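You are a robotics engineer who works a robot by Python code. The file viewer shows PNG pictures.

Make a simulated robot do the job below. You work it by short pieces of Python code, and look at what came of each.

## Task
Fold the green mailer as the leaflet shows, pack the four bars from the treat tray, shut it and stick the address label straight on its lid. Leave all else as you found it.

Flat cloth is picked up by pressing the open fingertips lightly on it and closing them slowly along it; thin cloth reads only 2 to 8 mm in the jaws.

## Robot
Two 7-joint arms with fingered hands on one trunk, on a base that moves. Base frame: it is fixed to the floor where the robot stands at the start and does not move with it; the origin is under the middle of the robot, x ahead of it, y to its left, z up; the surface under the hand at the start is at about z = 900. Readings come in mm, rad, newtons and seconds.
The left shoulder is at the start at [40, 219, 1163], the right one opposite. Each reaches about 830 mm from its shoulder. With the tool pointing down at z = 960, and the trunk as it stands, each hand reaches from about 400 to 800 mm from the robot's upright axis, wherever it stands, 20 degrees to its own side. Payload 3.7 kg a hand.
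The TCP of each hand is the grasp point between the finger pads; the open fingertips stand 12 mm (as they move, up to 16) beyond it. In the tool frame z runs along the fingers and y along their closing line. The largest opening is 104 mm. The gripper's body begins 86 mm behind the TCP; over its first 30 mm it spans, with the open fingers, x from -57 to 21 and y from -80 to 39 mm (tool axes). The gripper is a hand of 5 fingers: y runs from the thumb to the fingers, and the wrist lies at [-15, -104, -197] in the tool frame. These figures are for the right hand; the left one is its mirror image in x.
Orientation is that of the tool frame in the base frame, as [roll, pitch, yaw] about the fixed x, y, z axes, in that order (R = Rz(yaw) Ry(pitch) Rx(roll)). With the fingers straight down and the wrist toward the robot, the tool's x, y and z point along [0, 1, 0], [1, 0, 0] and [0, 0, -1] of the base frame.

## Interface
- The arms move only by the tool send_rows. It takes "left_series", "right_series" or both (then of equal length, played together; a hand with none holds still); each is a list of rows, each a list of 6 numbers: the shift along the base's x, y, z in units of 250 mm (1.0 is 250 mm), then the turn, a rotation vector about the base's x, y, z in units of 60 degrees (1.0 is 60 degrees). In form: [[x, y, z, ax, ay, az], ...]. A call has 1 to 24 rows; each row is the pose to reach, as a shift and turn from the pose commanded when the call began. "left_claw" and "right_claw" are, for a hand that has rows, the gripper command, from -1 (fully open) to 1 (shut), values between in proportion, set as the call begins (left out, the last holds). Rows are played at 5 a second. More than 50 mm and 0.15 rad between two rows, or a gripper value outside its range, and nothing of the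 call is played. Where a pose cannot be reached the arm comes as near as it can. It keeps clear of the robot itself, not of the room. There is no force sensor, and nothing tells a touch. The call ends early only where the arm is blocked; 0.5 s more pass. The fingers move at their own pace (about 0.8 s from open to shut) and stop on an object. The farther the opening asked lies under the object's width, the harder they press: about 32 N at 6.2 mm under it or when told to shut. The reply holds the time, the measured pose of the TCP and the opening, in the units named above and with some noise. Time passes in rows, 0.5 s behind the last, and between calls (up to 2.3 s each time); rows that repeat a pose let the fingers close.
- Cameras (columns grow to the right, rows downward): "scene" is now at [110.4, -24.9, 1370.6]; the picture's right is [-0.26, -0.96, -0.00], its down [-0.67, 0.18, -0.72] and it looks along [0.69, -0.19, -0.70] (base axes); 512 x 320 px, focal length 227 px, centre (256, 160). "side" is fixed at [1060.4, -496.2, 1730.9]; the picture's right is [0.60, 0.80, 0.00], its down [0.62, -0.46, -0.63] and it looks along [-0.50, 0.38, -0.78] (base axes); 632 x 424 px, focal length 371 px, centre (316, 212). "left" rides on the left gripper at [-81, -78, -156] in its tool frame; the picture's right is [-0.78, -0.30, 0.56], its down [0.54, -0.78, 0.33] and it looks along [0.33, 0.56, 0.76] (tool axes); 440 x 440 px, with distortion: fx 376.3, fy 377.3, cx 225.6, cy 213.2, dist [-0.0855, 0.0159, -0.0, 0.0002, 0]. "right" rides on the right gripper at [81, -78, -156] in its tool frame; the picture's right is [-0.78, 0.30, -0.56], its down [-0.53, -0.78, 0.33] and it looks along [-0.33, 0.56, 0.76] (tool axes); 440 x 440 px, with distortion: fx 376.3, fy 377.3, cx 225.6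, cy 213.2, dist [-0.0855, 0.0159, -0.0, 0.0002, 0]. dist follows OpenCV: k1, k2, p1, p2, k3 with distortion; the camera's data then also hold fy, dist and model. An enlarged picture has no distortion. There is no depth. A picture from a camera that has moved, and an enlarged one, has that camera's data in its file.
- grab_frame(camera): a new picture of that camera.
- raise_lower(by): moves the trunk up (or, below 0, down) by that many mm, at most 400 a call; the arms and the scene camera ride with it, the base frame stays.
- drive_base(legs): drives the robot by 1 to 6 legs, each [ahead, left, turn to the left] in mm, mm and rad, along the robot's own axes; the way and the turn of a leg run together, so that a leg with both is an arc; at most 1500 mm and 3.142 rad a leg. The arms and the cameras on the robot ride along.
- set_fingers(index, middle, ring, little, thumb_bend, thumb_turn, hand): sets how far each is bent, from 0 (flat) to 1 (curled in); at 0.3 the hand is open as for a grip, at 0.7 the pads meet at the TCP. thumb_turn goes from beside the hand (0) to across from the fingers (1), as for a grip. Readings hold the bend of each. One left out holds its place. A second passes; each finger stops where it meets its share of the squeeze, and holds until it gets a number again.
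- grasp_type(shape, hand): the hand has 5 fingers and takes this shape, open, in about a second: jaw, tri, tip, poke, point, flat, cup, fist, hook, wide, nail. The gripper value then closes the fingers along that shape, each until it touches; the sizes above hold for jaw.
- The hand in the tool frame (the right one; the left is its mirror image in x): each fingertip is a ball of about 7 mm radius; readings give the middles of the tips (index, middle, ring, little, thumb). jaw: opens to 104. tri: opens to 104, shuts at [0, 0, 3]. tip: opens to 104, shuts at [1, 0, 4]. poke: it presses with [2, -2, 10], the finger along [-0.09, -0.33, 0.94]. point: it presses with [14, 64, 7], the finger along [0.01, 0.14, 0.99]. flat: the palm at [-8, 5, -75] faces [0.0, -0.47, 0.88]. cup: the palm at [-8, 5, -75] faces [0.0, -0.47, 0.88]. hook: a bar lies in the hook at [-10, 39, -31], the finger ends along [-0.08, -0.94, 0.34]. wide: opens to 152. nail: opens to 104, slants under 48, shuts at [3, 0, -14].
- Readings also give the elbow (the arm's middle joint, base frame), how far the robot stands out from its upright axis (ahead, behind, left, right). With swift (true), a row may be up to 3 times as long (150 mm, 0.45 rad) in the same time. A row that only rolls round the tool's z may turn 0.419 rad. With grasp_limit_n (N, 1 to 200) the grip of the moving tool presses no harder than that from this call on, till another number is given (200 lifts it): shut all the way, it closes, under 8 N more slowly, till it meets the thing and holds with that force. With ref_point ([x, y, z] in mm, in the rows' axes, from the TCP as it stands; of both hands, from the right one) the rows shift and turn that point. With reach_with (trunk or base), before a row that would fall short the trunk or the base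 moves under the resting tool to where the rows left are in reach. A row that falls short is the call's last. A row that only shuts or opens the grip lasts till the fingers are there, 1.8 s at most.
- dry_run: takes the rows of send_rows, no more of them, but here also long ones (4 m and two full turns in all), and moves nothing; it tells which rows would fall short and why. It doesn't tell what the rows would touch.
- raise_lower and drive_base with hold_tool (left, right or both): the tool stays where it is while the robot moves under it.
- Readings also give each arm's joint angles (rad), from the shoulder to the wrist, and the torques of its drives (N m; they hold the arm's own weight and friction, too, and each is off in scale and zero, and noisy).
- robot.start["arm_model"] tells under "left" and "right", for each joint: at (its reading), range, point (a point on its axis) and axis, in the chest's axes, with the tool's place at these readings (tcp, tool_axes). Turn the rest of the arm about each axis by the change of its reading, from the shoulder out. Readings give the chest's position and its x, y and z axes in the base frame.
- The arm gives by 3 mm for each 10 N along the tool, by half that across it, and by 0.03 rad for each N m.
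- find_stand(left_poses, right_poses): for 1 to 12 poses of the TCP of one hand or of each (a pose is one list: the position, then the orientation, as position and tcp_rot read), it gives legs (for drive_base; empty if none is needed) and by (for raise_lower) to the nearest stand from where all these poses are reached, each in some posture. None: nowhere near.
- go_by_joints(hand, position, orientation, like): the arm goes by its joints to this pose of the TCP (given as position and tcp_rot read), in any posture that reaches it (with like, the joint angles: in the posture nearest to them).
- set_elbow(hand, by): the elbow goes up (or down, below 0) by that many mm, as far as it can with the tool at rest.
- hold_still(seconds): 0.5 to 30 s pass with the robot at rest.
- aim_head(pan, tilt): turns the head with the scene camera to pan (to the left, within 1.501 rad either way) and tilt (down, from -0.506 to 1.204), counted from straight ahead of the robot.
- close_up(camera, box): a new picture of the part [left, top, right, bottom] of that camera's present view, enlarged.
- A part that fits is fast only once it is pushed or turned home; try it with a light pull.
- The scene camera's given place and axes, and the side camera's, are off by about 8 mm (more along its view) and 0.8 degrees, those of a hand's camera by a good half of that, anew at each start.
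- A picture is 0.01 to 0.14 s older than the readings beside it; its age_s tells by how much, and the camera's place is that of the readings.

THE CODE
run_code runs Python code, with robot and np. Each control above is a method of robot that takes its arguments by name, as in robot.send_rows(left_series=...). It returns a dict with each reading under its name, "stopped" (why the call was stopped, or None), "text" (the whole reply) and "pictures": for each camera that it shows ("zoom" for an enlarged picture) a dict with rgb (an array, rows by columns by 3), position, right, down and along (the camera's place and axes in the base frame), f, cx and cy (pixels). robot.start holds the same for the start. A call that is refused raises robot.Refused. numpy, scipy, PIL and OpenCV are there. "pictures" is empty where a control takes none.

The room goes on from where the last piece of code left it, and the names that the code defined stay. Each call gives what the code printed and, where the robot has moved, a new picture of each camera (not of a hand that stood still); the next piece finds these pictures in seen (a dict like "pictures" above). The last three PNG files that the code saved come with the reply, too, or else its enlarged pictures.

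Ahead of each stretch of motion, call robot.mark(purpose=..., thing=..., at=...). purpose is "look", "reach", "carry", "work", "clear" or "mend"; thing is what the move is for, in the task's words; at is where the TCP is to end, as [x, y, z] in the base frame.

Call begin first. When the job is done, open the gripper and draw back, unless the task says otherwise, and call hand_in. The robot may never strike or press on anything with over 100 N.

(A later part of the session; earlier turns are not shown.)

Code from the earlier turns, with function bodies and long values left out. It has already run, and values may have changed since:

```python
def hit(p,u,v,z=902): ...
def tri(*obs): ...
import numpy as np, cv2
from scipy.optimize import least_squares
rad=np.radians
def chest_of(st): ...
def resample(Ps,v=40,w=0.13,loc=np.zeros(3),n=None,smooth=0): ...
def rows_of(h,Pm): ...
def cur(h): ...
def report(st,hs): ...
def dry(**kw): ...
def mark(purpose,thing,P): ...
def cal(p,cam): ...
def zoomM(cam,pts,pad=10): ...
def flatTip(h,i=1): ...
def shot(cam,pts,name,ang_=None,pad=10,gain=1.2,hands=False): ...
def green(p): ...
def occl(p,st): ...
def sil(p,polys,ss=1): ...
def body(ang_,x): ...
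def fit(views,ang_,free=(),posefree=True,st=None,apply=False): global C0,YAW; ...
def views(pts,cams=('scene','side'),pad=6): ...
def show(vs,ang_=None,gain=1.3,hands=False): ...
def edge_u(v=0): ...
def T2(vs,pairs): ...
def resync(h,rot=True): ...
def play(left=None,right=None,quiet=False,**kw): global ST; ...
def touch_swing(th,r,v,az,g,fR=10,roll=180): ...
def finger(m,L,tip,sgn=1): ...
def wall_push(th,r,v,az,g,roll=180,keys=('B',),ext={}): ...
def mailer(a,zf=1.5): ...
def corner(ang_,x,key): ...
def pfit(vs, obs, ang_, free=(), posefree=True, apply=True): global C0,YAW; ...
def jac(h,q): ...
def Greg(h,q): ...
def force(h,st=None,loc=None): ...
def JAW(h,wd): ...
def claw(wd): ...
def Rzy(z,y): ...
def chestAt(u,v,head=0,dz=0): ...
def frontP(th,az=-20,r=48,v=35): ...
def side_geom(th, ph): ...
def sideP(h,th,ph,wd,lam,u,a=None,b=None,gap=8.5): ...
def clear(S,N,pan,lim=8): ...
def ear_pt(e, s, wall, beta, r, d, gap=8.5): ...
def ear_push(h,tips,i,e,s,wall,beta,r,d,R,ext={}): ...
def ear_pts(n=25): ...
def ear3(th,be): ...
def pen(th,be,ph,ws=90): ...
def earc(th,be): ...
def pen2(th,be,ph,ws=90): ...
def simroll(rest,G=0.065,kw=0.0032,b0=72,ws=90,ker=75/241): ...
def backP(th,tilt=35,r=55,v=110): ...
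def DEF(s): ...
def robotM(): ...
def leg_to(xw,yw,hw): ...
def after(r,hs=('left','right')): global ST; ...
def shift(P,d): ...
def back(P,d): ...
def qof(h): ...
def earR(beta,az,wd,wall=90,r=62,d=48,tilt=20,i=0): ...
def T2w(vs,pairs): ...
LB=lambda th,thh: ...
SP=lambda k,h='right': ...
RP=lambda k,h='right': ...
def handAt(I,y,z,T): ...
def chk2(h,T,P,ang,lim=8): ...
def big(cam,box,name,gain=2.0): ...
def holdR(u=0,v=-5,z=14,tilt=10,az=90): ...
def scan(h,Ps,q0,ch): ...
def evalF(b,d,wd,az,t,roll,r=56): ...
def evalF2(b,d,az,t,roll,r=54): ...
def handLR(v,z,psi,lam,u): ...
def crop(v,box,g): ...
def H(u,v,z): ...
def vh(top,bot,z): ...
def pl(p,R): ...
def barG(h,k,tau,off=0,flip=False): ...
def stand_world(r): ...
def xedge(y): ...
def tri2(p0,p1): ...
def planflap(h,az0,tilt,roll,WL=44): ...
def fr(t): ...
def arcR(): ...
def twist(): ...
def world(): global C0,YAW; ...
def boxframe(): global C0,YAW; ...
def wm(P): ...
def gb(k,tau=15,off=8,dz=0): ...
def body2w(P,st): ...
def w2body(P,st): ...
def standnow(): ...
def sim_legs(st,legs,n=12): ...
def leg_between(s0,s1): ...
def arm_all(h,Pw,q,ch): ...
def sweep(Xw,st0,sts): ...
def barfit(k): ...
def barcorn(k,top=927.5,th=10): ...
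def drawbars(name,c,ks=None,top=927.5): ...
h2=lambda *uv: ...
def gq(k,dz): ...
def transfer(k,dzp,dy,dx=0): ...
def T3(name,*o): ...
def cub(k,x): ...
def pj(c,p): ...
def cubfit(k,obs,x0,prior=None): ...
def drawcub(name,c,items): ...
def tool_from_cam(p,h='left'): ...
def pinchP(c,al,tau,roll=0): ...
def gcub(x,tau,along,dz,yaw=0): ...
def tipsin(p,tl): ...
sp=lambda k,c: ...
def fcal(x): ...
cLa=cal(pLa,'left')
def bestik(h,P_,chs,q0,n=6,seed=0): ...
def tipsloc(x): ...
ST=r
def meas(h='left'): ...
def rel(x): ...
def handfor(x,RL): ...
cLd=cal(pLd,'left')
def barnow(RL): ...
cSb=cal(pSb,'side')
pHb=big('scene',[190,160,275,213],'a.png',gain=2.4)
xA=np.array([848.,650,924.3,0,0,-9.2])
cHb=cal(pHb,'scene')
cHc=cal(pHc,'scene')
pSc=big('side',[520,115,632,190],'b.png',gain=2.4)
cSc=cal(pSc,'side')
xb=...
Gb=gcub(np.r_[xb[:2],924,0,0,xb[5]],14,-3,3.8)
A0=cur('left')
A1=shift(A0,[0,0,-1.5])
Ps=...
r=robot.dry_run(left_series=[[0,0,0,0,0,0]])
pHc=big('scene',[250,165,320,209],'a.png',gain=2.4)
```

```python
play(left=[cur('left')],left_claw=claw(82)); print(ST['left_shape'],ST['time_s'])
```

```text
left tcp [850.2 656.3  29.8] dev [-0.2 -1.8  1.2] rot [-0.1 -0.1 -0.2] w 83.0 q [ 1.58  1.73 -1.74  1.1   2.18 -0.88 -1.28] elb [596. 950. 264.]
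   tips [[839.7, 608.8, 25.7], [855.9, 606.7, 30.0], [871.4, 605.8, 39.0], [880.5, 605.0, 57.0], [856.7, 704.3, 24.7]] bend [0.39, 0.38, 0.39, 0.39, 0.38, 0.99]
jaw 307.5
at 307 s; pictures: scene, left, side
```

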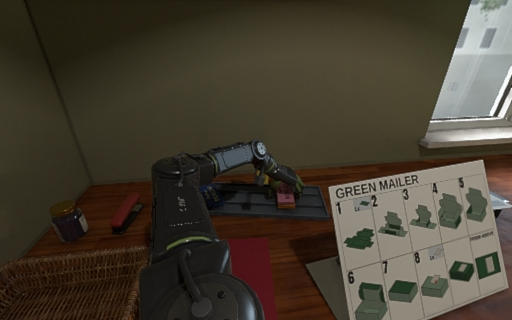

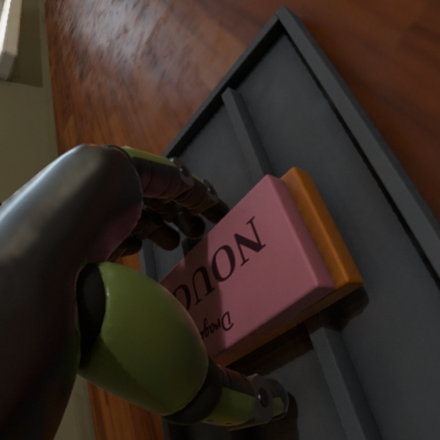

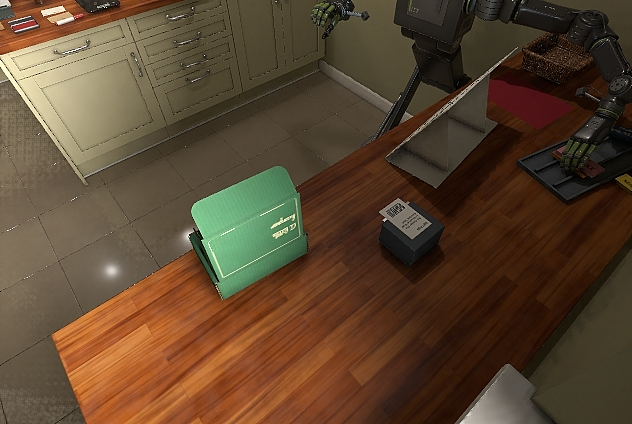

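```python
Gb=gcub(np.r_[xb[:2],924.5,0,0,xb[5]],14,-3,3.6); A1=cur('left')
Ps=resample([A1,shift(A1,[0,2,30]),shift(A1,[3,30,48]),shift(Gb,[-3,-30,45]),shift(Gb,[0,-3,30])],v=40,smooth=1)
Ps=[shift(A1,[0,0,18])]+Ps+[shift(Gb,[0,0,11]),Gb]
print([np.round(p[0]).astype(int).tolist() for p in Ps],scan('left',Ps,qof('left'),chest_of(ST))[0])
mark('mend','blue bar',Gb)
play(left=Ps,left_claw=claw(78))
print(tipsloc(xb))
pLe=big('left',[100,100,440,440],'c.png',gain=3.2); cLe=cal(pLe,'left'); drawcub('c.png',cLe,[('blue',xb)])
pSd=big('side',[520,115,632,190],'b.png',gain=2.4); cSd=cal(pSd,'side'); drawcub('b.png',cSd,[('blue',xb)])
pHd=big('scene',[235,160,320,213],'a.png',gain=2.4); cHd=cal(pHd,'scene')
```

```text
[[850, 658, 47], [851, 667, 63], [855, 700, 76], [860, 738, 76], [865, 775, 75], [870, 812, 74], [875, 849, 74], [880, 887, 73], [883, 920, 58], [883, 923, 39], [883, 923, 28]] 0.40(j2@10)
left tcp [881.7 922.2  29.2] dev [-1.7 -1.   1.1] rot [-0.1 -0.1  0. ] w 77.7 q [ 1.73  2.16 -1.71  1.06  1.96 -0.99 -1.17] elb [ 524. 1064.  239.]
   tips [[894.3, 877.9, 24.3], [910.1, 883.8, 28.5], [924.4, 888.3, 36.4], [933.5, 891.7, 53.2], [864.7, 966.0, 26.6]] bend [0.4, 0.4, 0.4, 0.4, 0.41, 0.99]
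[[-9.5, -46.1, -0.9], [7.4, -46.5, 3.3], [22.4, -47.4, 11.1], [32.2, -47.5, 27.9], [-4.8, 46.7, 1.1]]
at 310 s; pictures: scene, left, side, c.png, b.png, a.png
```

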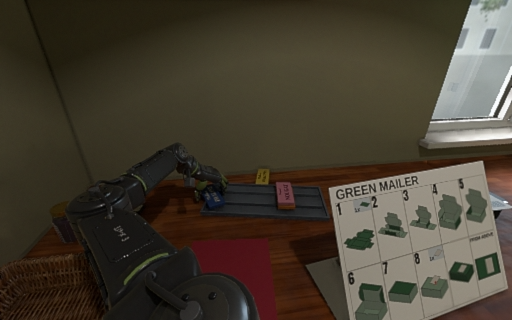

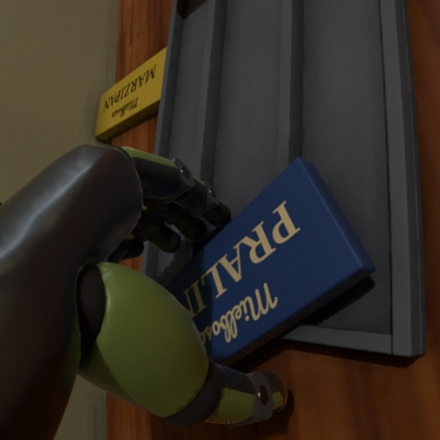

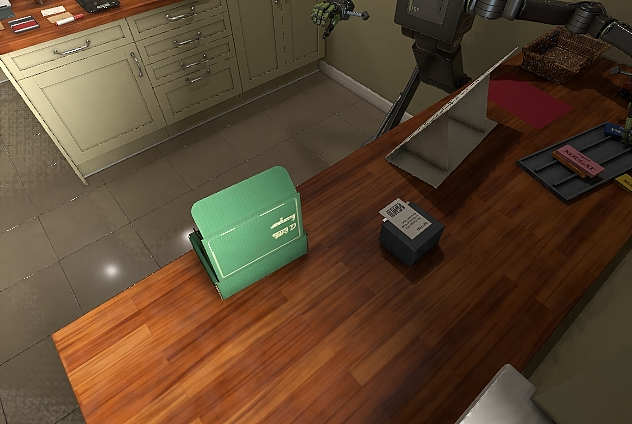

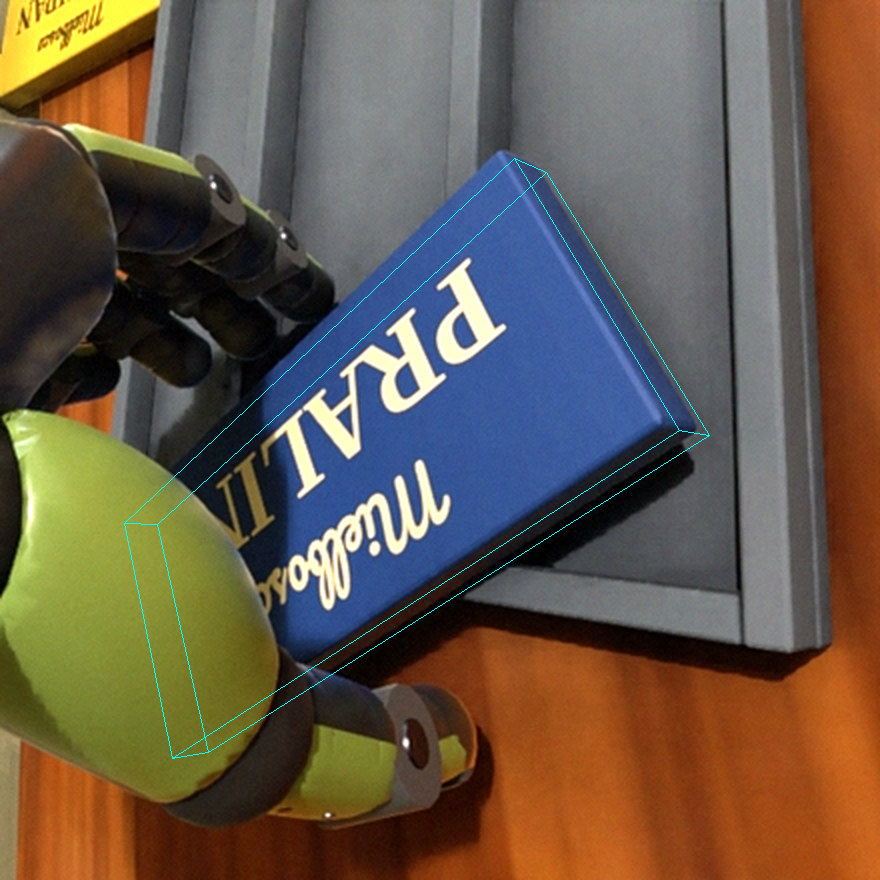

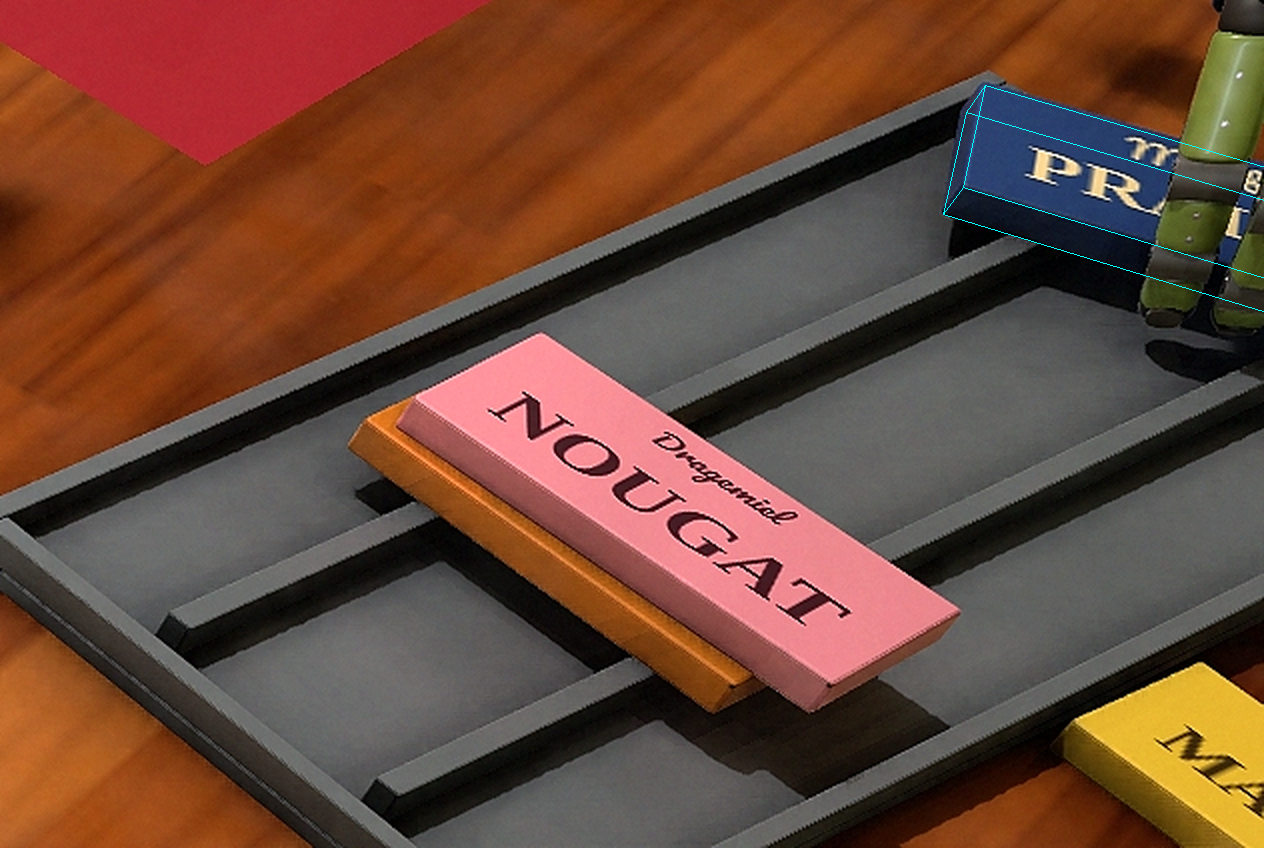

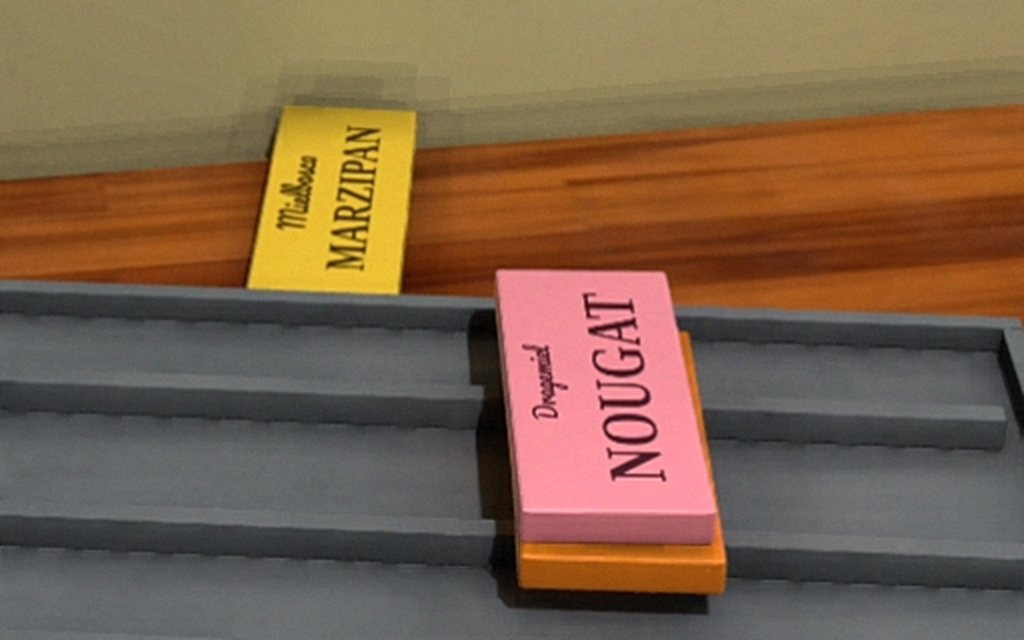

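```python
pLy=big('left',[80,35,190,145],'a.png',gain=3.2); cLy=cal(pLy,'left')
xpk=cubfit('pink',[(cSd,'NR',(414,398)),(cSd,'NL',(541,333)),(cSd,'FR',(829,686)),(cSd,'FL',(960,610)),(cSd,'nr',(397,426)),(cSd,'fr',(809,712))],[860,653,934.7,0,0,-8],prior=[0,0,5,5,5,0])
xor=cubfit('orange',[(cSd,'NR',(364,419)),(cSd,'FR',(733,688)),(cSd,'nr',(347,447)),(cSd,'fr',(714,712))],[848,650,924.2,0,0,-8],prior=[0,0,5,5,5,0])
G=shift(Gb,[2.5,-1,-1.5])
mark('mend','blue bar',G)
play(left=[G,G,G,G],left_claw=1,grasp_limit_n=24)
print(tipsloc(xb))
pLe=big('left',[100,100,440,440],'c.png',gain=3.2); cLe=cal(pLe,'left'); drawcub('c.png',cLe,[('blue',xb)])
```

```text
pink [858.1 660.8 934.7   0.   -0.   -6.9] res [-0.2 -0.5 -0.   0.1  0.8 -0.5  0.3  1.  -0.8 -0.4 -0.2  0.2 -0.   0.  -0.1  0.2 -0.   0. ]
orange [847.4 656.6 924.2   0.   -0.   -8.5] res [ 0.1 -0.3  0.6 -0.4 -0.3 -0.3 -0.4  0.9 -0.   0.  -0.   0.  -0.1 -0. ]
left tcp [885.1 921.1  27. ] dev [-0.8 -1.1  0.4] rot [-0.1 -0.2  0. ] w 55.4 q [ 1.73  2.16 -1.71  1.04  1.96 -0.98 -1.18] elb [ 527. 1061.  242.]
   tips [[892.3, 888.2, 22.4], [908.8, 893.6, 25.0], [922.2, 901.6, 34.0], [931.7, 906.6, 48.8], [872.5, 956.4, 24.2]] bend [0.49, 0.49, 0.51, 0.53, 0.48, 1.0]
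[[-7.6, -35.8, -2.7], [9.7, -36.8, -0.2], [25.2, -34.3, 8.6], [35.9, -33.0, 23.4], [-1.0, 35.0, -1.3]]
at 311 s; pictures: scene, left, side, a.png, c.png
```

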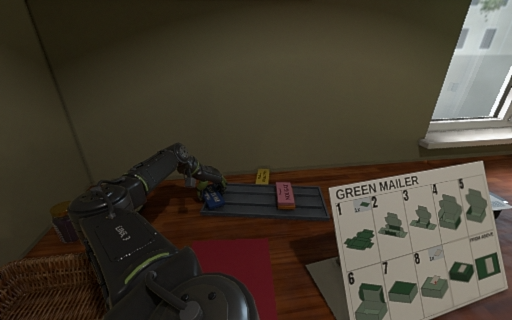

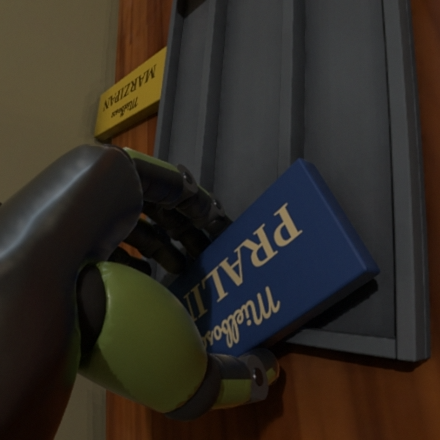

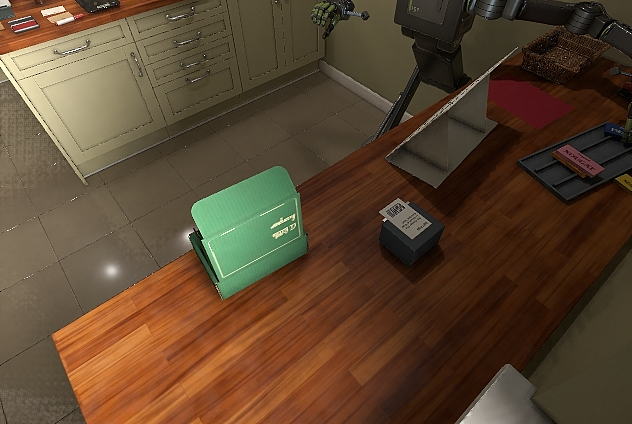

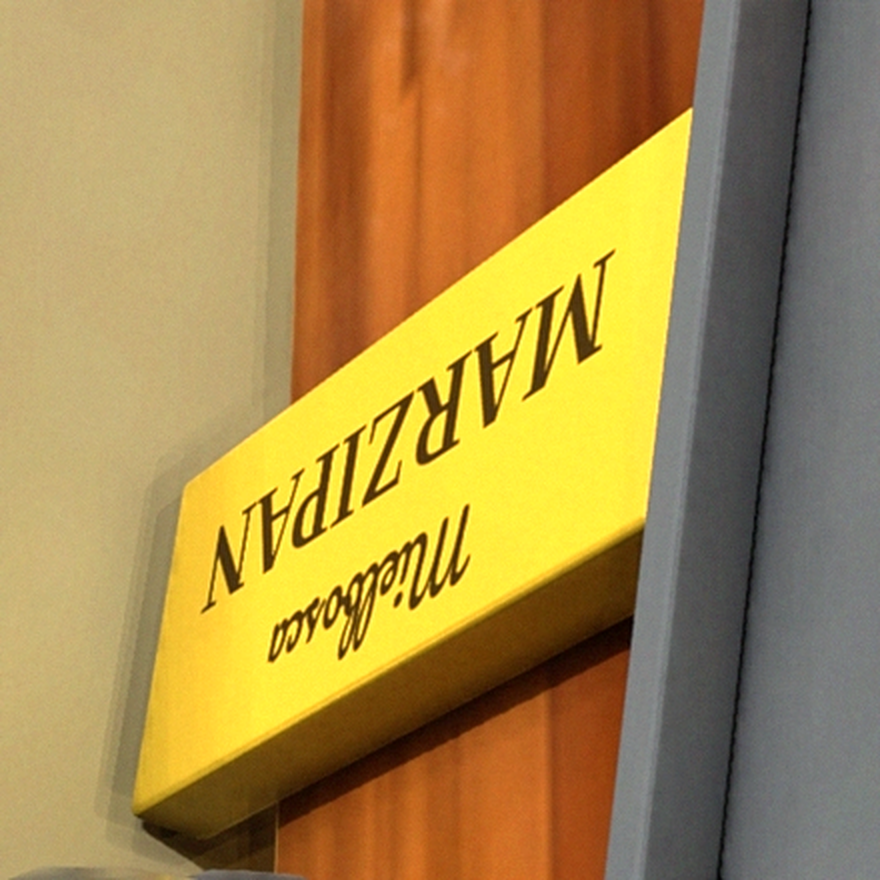

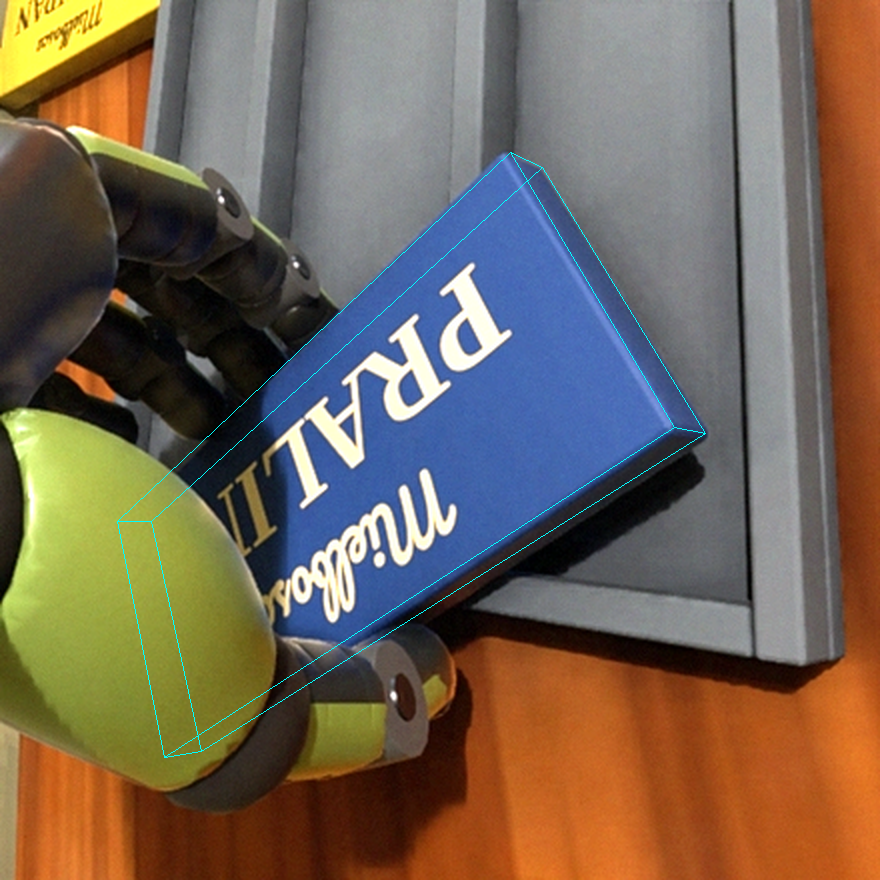

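```python
xb0=np.r_[xb[:2],924.3,0,0,xb[5]]; RL=rel(xb0); print(RL[0])
xB=np.array([850.5,660.5,945.6,0,0,-8.0]); A0=cur('left'); A1=handfor(xB,RL)
Ps=[shift(A0,[0,0,9]),shift(A0,[-1,-5,27])]
Ps+=resample([Ps[-1],handfor([882,890,968,0,0,18],RL),handfor([866,780,972,0,0,2],RL),handfor(xB+[3,30,26,0,0,0.5],RL),handfor(xB+[0.5,5,16,0,0,0],RL)],v=38,smooth=1)+[shift(A1,[0,0,5]),A1]
print([np.round(p[0]).astype(int).tolist() for p in Ps],scan('left',Ps,qof('left'),chest_of(ST))[0])
mark('mend','blue bar',A1)
play(left=Ps)
pSe=big('side',[520,115,632,190],'b.png',gain=2.4); cSe=cal(pSe,'side'); drawcub('b.png',cSe,[('blue',barnow(RL))])
pHe=big('scene',[235,160,320,213],'a.png',gain=2.4); cHe=cal(pHe,'scene')
xy=cubfit('yellow',[(cSd,'NR',(1073,719)),(cSd,'NL',(1201,662)),(cSd,('NR','FR'),(1225,848)),(cSd,('NL','FL'),(1264,710)),(cLy,'FL',(133,815)),(cLy,'FR',(184,487)),(cLy,('NR','FR'),(692,107)),(cLy,('NL','FL'),(645,522))],[1031,720,905,0,0,-11],prior=[0,0,5,5,5,0])
print('counter back edge',hit(cLy,*h2(302,0),900),hit(cLy,*h2(279,860),900))
```

```text
[-2.22 -2.54  2.7 ]
[[886, 922, 36], [885, 917, 54], [880, 884, 71], [875, 847, 72], [869, 810, 74], [863, 773, 75], [858, 736, 75], [852, 699, 74], [848, 663, 64], [848, 658, 53], [848, 658, 48]] 0.41(j2@0)
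left tcp [848.4 656.   51.2] dev [ 0.5 -2.3  2.9] rot [-0.6 -0.7  0.1] w 47.5 q [ 1.64  1.72 -1.7   1.08  2.09 -0.99 -1.24] elb [595. 943. 263.]
   tips [[838.6, 623.1, 46.2], [854.6, 620.8, 50.8], [870.1, 623.6, 59.7], [882.8, 622.6, 74.9], [853.1, 688.6, 48.1]] bend [0.49, 0.49, 0.54, 0.55, 0.55, 1.0]
yellow [1031.3  714.8  905.5    0.     0.4  -11.9] res [-2.5  2.3 -0.2  2.   0.5 -1.2  0.9  1.2  0.9 -0.4  1.3  3.2  0.  -0.   2.6  0.2  2.2 -0. ]
counter back edge [1083.71  585.23  900.  ] [1079.42  739.73  900.  ]
at 314 s; pictures: scene, left, side, b.png, a.png
```

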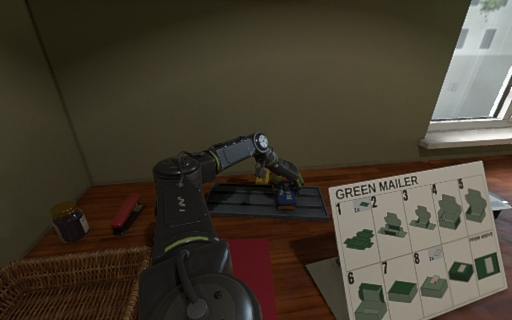

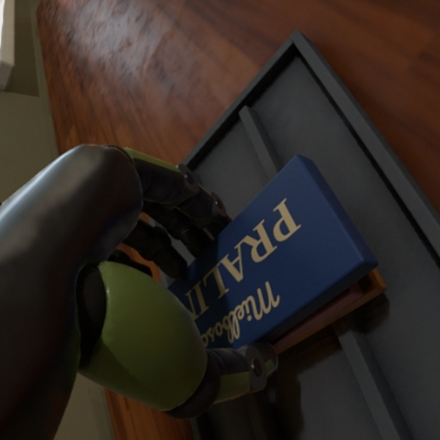

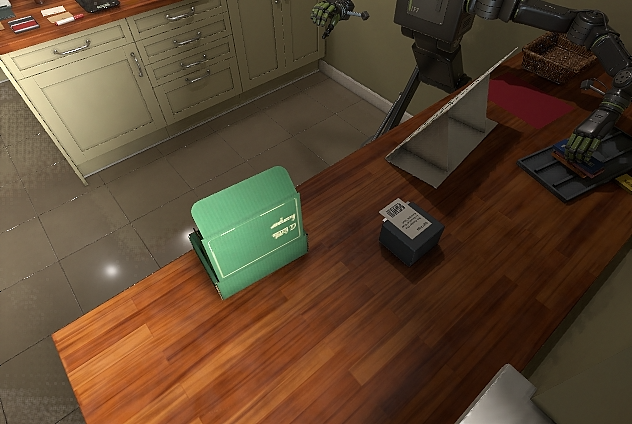

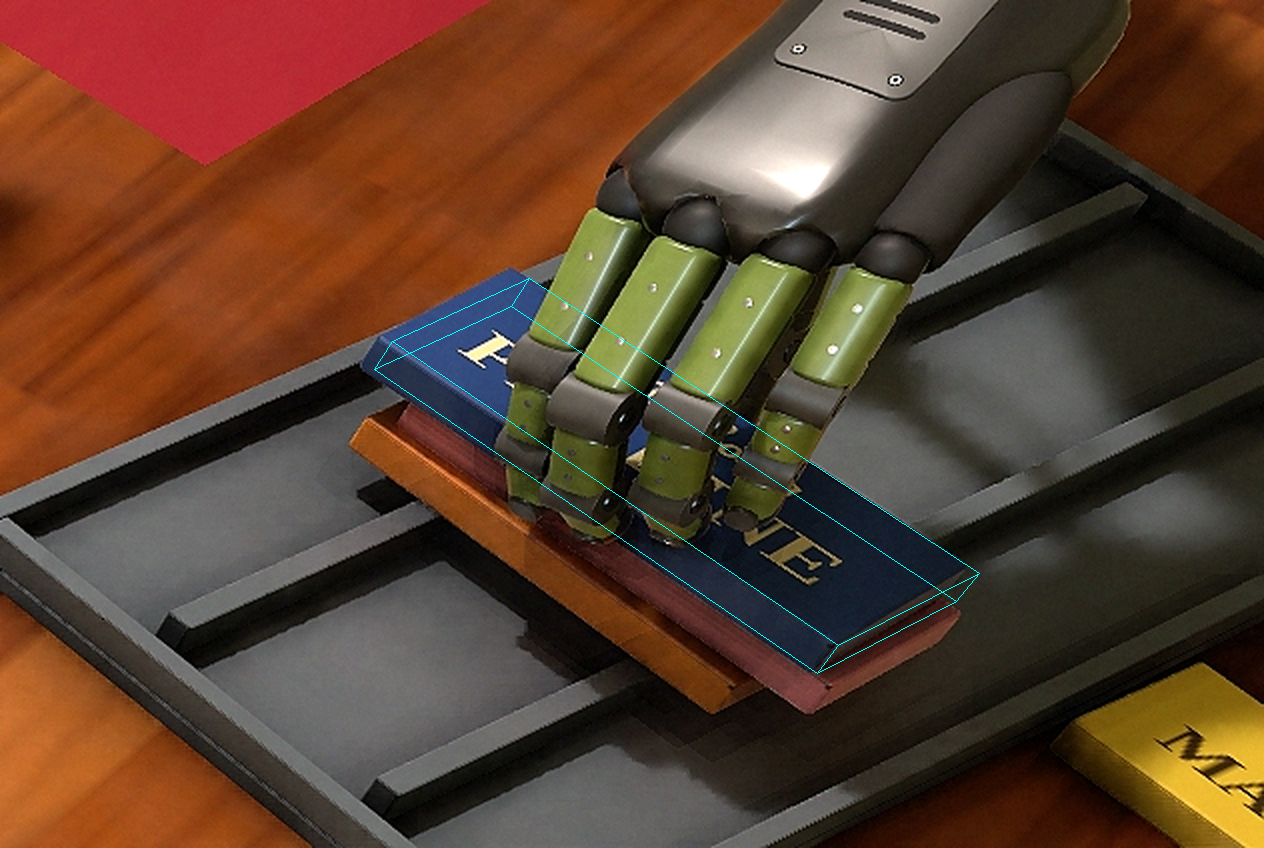

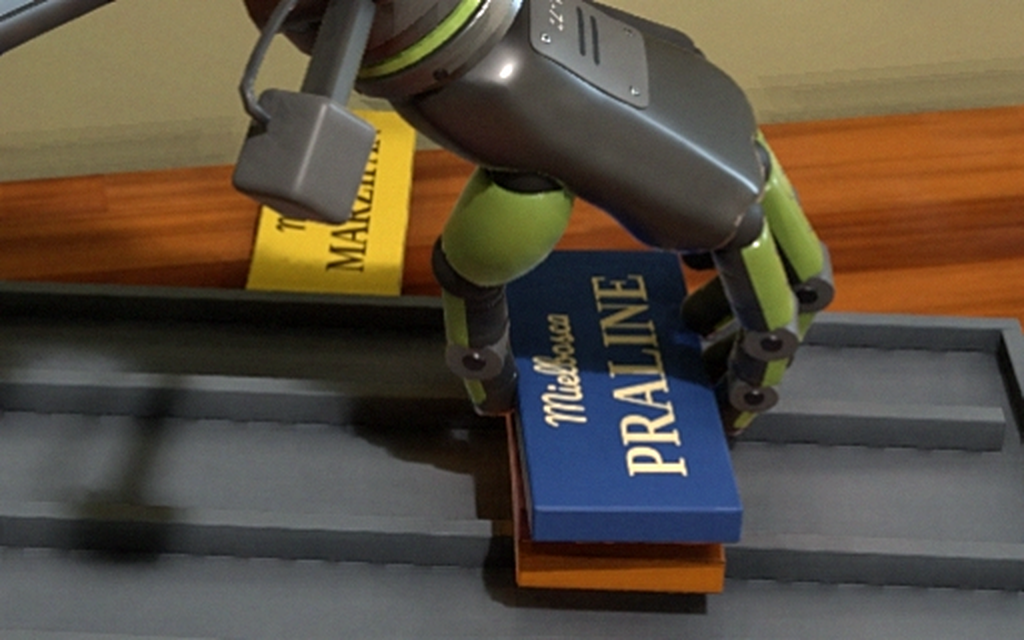

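```python
def yelP(al,tau,along=3,zc=6.5,wd=58):
    tl=np.array([[-5.8,wd/2+7,3.7],[0.1,-wd/2-7,3.1]])
    e=np.array([np.cos(rad(xy[5])),np.sin(rad(xy[5])),0]); c=np.array([xy[0],xy[1]+1.0,zc])+e*along
    f=lambda r: (tl@pinchP([0,0,900],al,tau,r[0])[1].T)[:,2]@[1,-1]
    r=least_squares(f,[3.]).x[0]; R=pinchP([0,0,900],al,tau,r)[1]
    return (c-(tl@R.T).mean(0),R)
A0=cur('left'); ch=chest_of(ST)
for al,tau in[(6,46),(10,44),(12,42),(14,42),(16,40)]:
    Y=yelP(al,tau); Ps=[shift(A0,[0,0,16])]+resample([shift(A0,[0,0,16]),shift(A0,[8,4,36]),shift(Y,[-60,-10,70]),shift(Y,[-8,0,32])],v=38,w=0.12,smooth=1)+[shift(Y,[-1,0,14]),shift(Y,[0,0,4])]
    print(al,tau,np.round(Y[0]),scan('left',Ps,qof('left'),ch)[0],len(Ps)); dry(left=Ps+[Y])
```

```text
6 46 [1034.  715.   11.] 0.04(j5@8) 11
every row is in reach
left fingertips at the last pose, as now bent (base frame): [[1035.0, 681.0, 905.0], [1047.0, 683.0, 917.0], [1054.0, 689.0, 933.0], [1057.0, 691.0, 952.0], [1031.0, 748.0, 906.0]]
10 44 [1034.  715.   11.] 0.11(j4@10) 11
every row is in reach
left fingertips at the last pose, as now bent (base frame): [[1037.0, 681.0, 905.0], [1049.0, 684.0, 917.0], [1057.0, 690.0, 932.0], [1060.0, 693.0, 951.0], [1029.0, 748.0, 906.0]]
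12 42 [1034.  715.   11.] -1.74(j4@10) 11
every row is in reach
left fingertips at the last pose, as now bent (base frame): [[1038.0, 681.0, 905.0], [1051.0, 684.0, 916.0], [1059.0, 691.0, 931.0], [1063.0, 694.0, 950.0], [1028.0, 748.0, 906.0]]
14 42 [1034.  715.   11.] 0.13(j4@10) 11
every row is in reach
left fingertips at the last pose, as now bent (base frame): [[1040.0, 681.0, 905.0], [1052.0, 685.0, 916.0], [1059.0, 692.0, 931.0], [1063.0, 695.0, 950.0], [1027.0, 747.0, 906.0]]
16 40 [1034.  715.   11.] -1.68(j4@10) 11
every row is in reach
left fingertips at the last pose, as now bent (base frame): [[1041.0, 681.0, 905.0], [1053.0, 686.0, 916.0], [1061.0, 693.0, 930.0], [1065.0, 696.0, 949.0], [1026.0, 747.0, 906.0]]
at 314 s; pictures: scene, side
```

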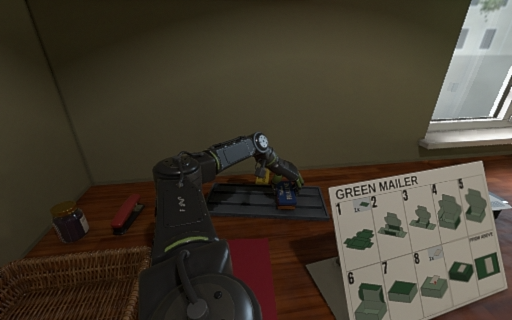

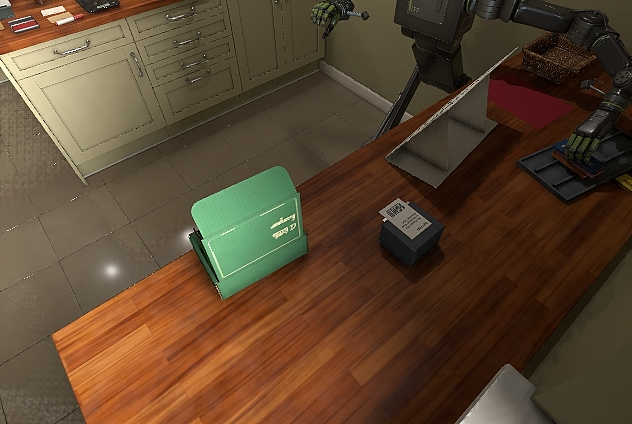

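```python
mark('clear','blue bar',shift(A0,[0,0,16]))
play(left=[A0],left_claw=claw(78))
assert ST['left_grip_width']>70
Y=yelP(11,45)
Ps=[shift(A0,[0,0,16])]+resample([shift(A0,[0,0,16]),shift(A0,[8,4,36]),shift(Y,[-60,-10,70]),shift(Y,[-8,0,32])],v=38,w=0.12,smooth=1)+[shift(Y,[-1,0,15])]
mark('mend','yellow bar',Y)
play(left=Ps); print(ST['chest position'])
pLf=big('left',[100,100,440,440],'c.png',gain=3.0); cLf=cal(pLf,'left'); drawcub('c.png',cLf,[('yellow',xy)])
pSf=big('side',[520,135,632,210],'b.png',gain=2.4); cSf=cal(pSf,'side'); drawcub('b.png',cSf,[('yellow',xy)])
pHf=big('scene',[225,145,310,198],'a.png',gain=2.4); cHf=cal(pHf,'scene'); print(tipsloc(xy))
```

```text
left tcp [848.4 656.2  49.4] dev [ 0.5 -2.1  1.1] rot [-0.1 -0.  -0.1] w 77.6 q [ 1.64  1.72 -1.7   1.07  2.09 -1.   -1.24] elb [593. 944. 261.]
   tips [[836.6, 611.4, 44.2], [853.4, 609.4, 48.1], [867.9, 605.2, 57.7], [879.1, 606.9, 71.9], [854.9, 702.6, 46.0]] bend [0.4, 0.4, 0.4, 0.42, 0.41, 0.99]
left tcp [1033.4  714.6   25.1] dev [ 0.6 -0.8 -0.8] rot [ 0.1 -0.2 -0. ] w 77.6 q [ 1.15  1.46 -1.72  0.46  2.88 -0.42 -1.94] elb [604. 868. 242.]
   tips [[1040.4, 668.7, 20.6], [1052.5, 672.2, 32.7], [1060.5, 672.6, 48.6], [1061.6, 677.1, 66.2], [1026.1, 760.7, 19.4]] bend [0.4, 0.4, 0.4, 0.42, 0.41, 0.99]
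[67.8, 844.6, 1166.5]
[[18.3, -43.2, 15.3], [29.3, -37.3, 27.4], [36.9, -35.3, 43.4], [36.9, -30.6, 60.9], [-14.7, 43.8, 13.7]]
at 319 s; pictures: scene, left, side, c.png, b.png, a.png
```

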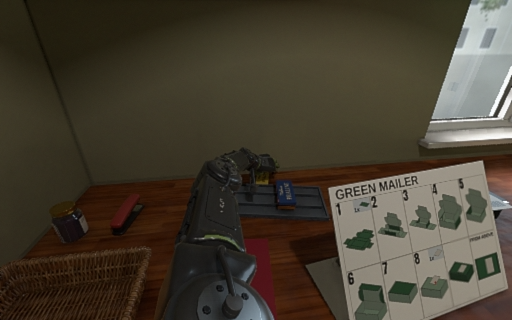

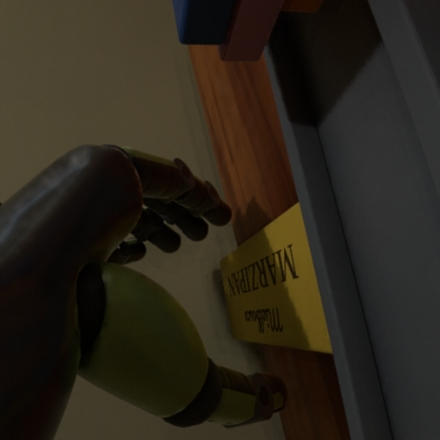

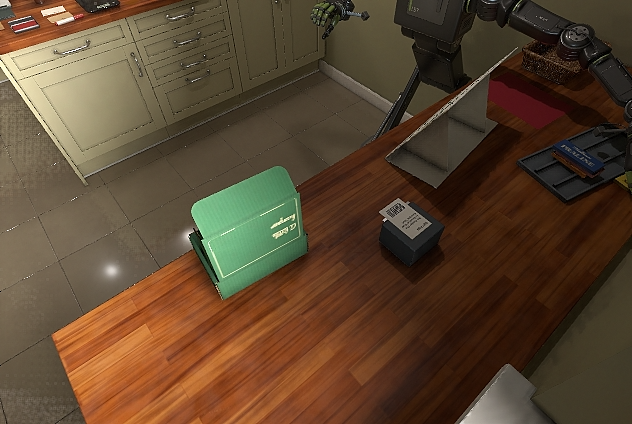

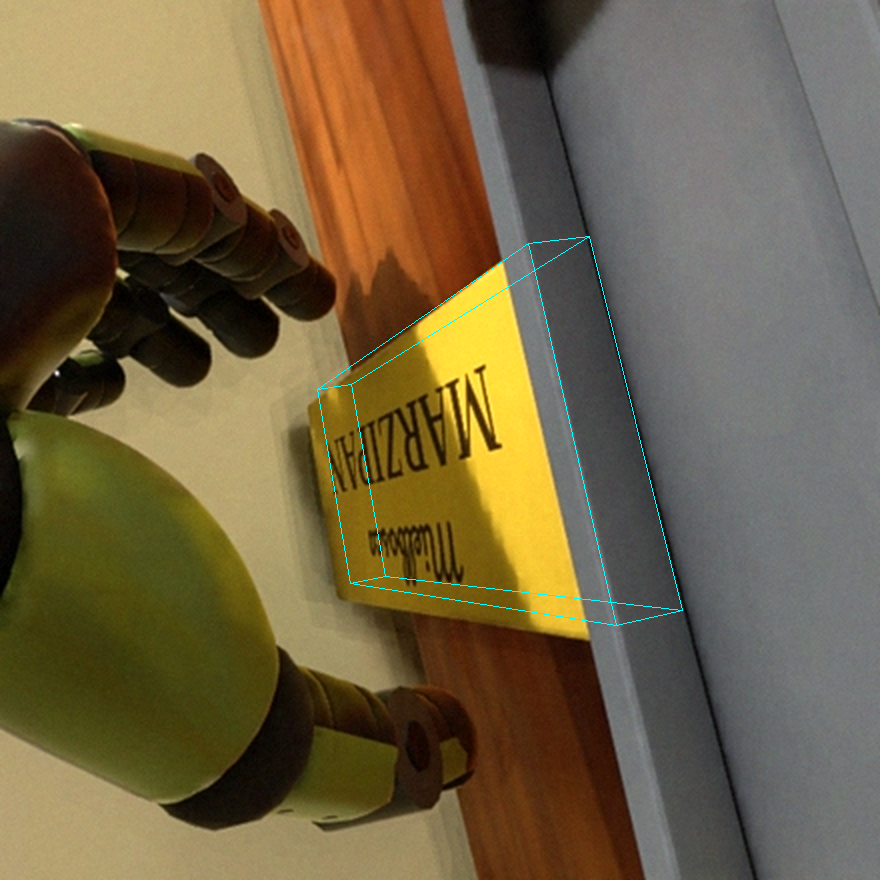

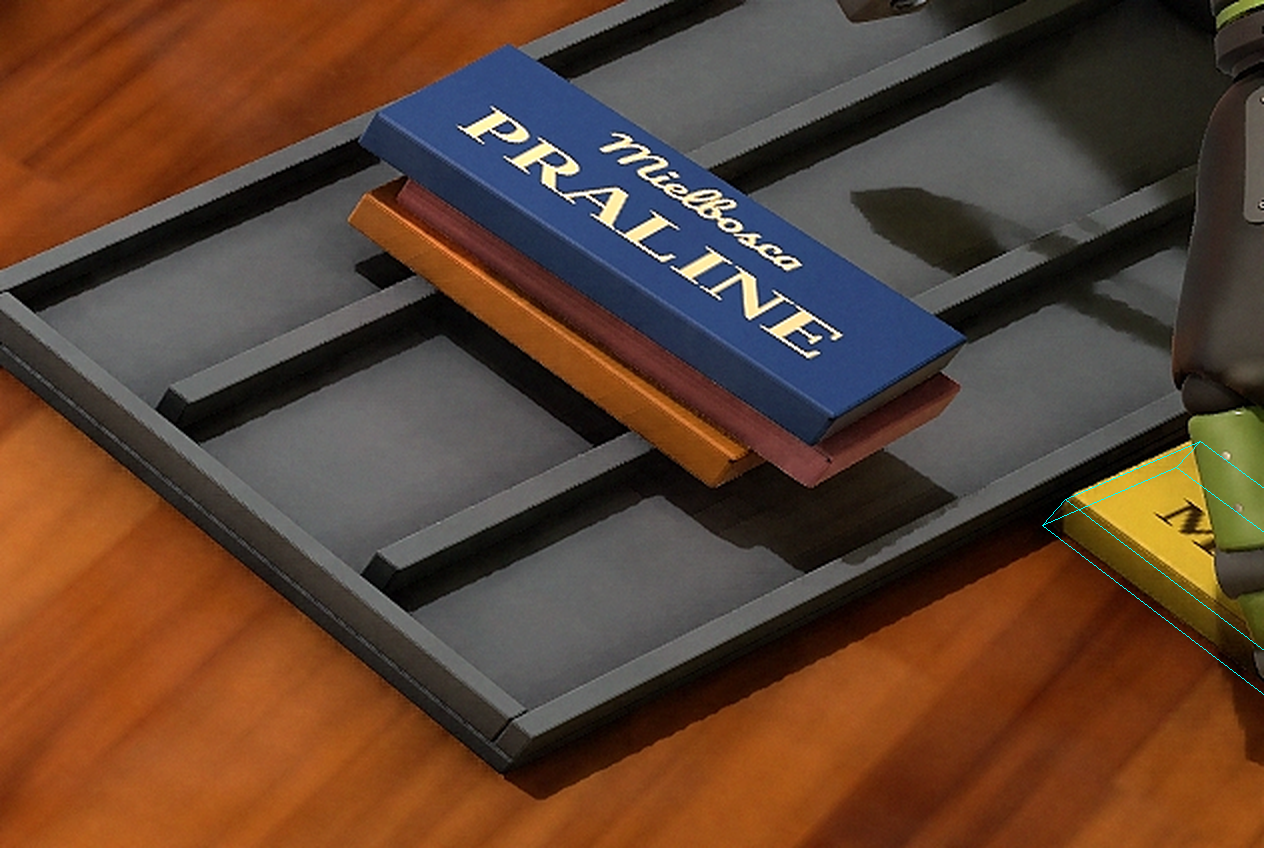

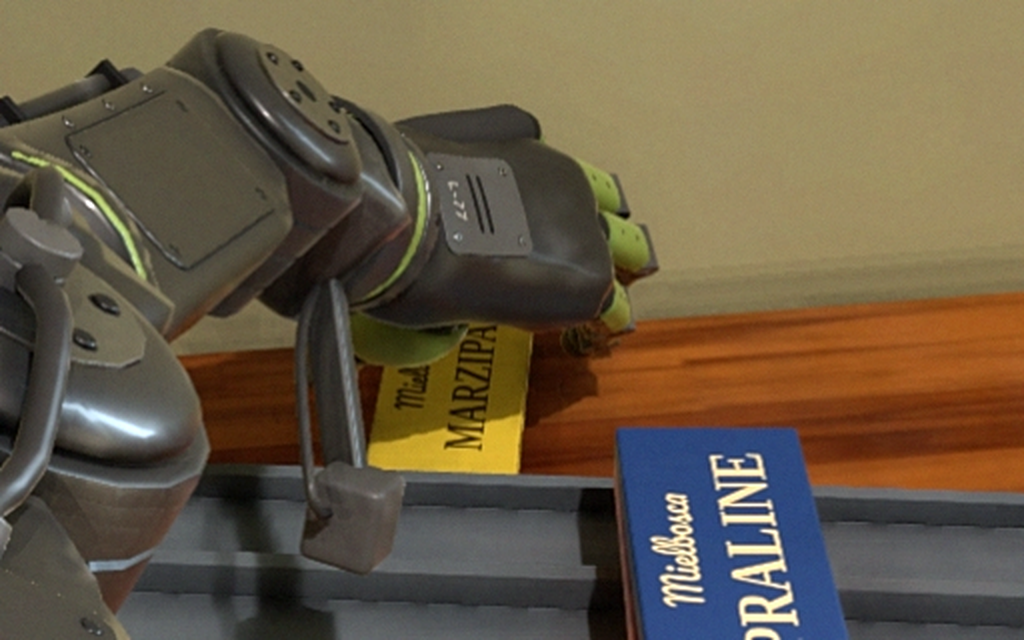

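```python
xbl=cubfit('blue',[(cSf,'NR',(378,110)),(cSf,'NL',(511,43)),(cSf,'FR',(833,417)),(cSf,'FL',(966,341)),(cSf,'nr',(358,141)),(cSf,'fr',(815,445))],[850,660,945,0,0,-8],prior=[0,0,5,5,5,0])
xy=cubfit('yellow',[(cSd,'NR',(1073,719)),(cSd,'NL',(1201,662)),(cSd,('NR','FR'),(1225,848)),(cLf,'FR',(308,407)),(cLf,'FL',(341,597)),(cLf,('NR','FR'),(503,262)),(cLf,('NL','FL'),(590,638))],[1031,718,905.2,0,0,-11],prior=[0,0,1,5,5,0])
Y=yelP(11,45,along=2,zc=6.3); Y=shift(Y,[0,-1,0]); print(Y[0])
Ps=[shift(Y,[0,0,5]),Y]; dry(left=Ps)
mark('mend','yellow bar',Y)
play(left=Ps); print(tipsloc(xy),ST['chest position'])
pLf=big('left',[100,100,440,440],'c.png',gain=3.0); cLf=cal(pLf,'left'); drawcub('c.png',cLf,[('yellow',xy)])
```

```text
blue [846.8 662.7 945.   -0.    0.1  -5.5] res [ 0.6  1.5 -0.1  1.  -0.  -0.4 -0.3 -1.1  1.4  0.3 -1.4 -0.8 -0.   0.   0.1 -0.   0.6  0. ]
yellow [1031.4  716.9  906.6    0.    -0.   -11.1] res [-1.1  1.3  0.4  0.4  3.2  1.2 -1.3  1.4 -0.2  0.9 -1.2  0.  -0.   1.4  0.2 -0.  -0. ]
[1032.88  716.68   10.71]
every row is in reach
left fingertips at the last pose, as now bent (base frame): [[1040.0, 671.0, 906.0], [1052.0, 674.0, 918.0], [1061.0, 676.0, 933.0], [1061.0, 679.0, 952.0], [1026.0, 763.0, 905.0]]
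left tcp [1032.1  716.9   11.6] dev [-0.8  0.2  0.9] rot [ 0.2 -0.4  0.1] w 77.4 q [ 0.93  1.42 -1.47  0.41  2.87 -0.43 -1.98] elb [606. 864. 229.]
   tips [[1039.2, 671.0, 7.1], [1051.3, 674.6, 19.2], [1059.2, 674.9, 35.2], [1060.3, 679.5, 52.7], [1025.8, 762.9, 7.8]] bend [0.4, 0.4, 0.4, 0.42, 0.41, 1.0]
[[16.5, -43.4, 0.5], [27.7, -37.7, 12.6], [35.4, -35.8, 28.6], [35.6, -31.1, 46.1], [-14.3, 44.1, 1.1]] [67.0, 845.2, 1166.9]
at 319 s; pictures: scene, left, side, c.png
```

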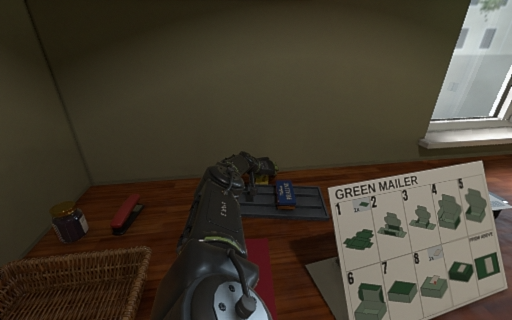

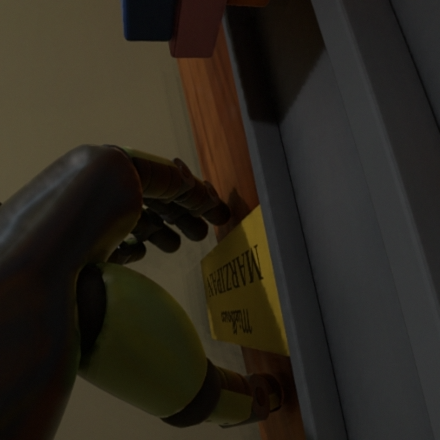

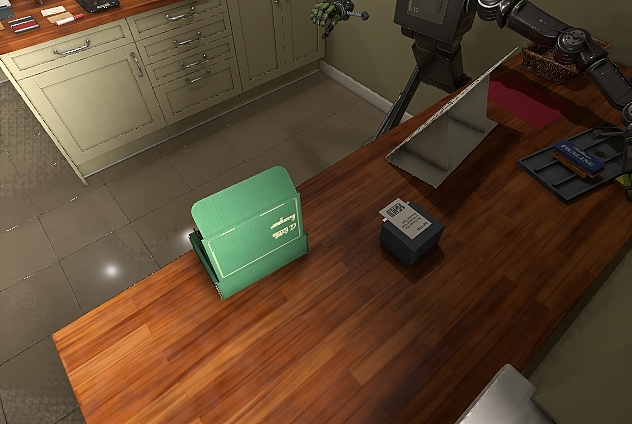

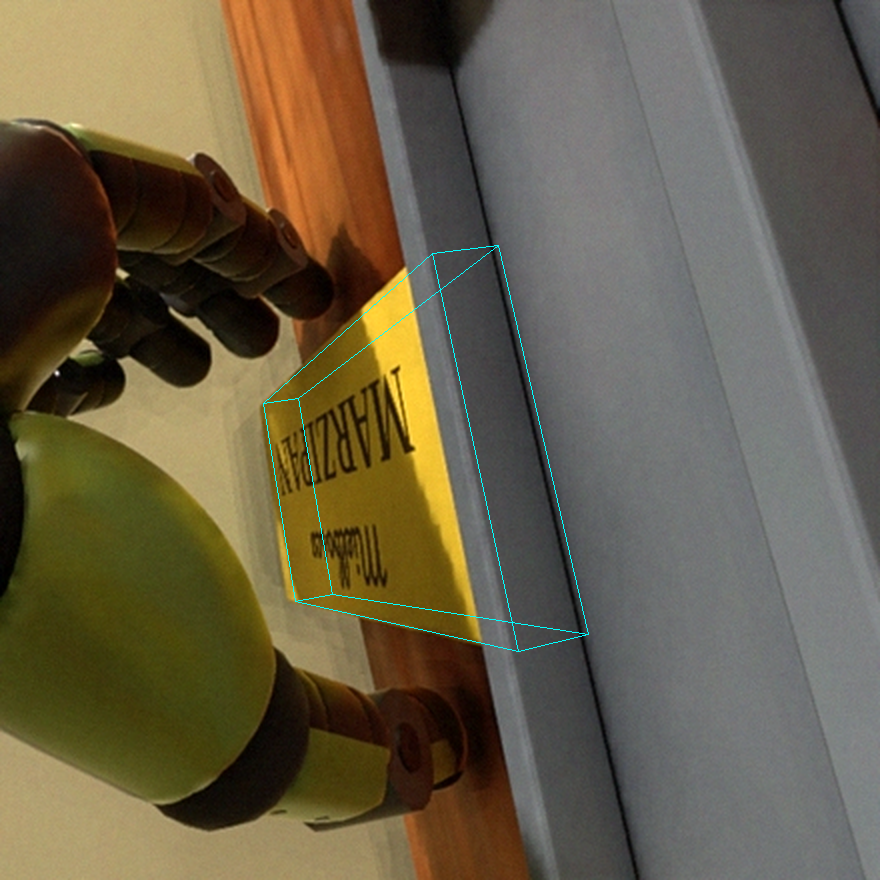

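```python
play(left=[cur('left')],left_claw=1,grasp_limit_n=22); print(tipsloc(xy),ST['time_s'])
pLf=big('left',[100,100,440,440],'c.png',gain=3.0); cLf=cal(pLf,'left'); drawcub('c.png',cLf,[('yellow',xy)])
pSf=big('side',[572,160,632,200],'b.png',gain=2.4); cSf=cal(pSf,'side'); drawcub('b.png',cSf,[('yellow',xy)])
```

```text
left tcp [1032.3  717.3   11.6] dev [-0.6  0.6  0.9] rot [ 0.2 -0.4  0.1] w 67.0 q [ 0.93  1.42 -1.46  0.41  2.87 -0.43 -1.98] elb [606. 864. 229.]
   tips [[1039.7, 676.4, 7.5], [1049.8, 682.3, 18.1], [1058.3, 684.2, 32.8], [1060.5, 688.8, 51.7], [1027.3, 760.0, 8.1]] bend [0.44, 0.46, 0.47, 0.49, 0.43, 1.0]
[[15.9, -38.1, 0.8], [24.7, -30.3, 11.5], [32.7, -26.8, 26.2], [34.0, -21.9, 45.0], [-12.3, 41.5, 1.4]] 320.2
at 320 s; pictures: scene, left, side, c.png, b.png
```

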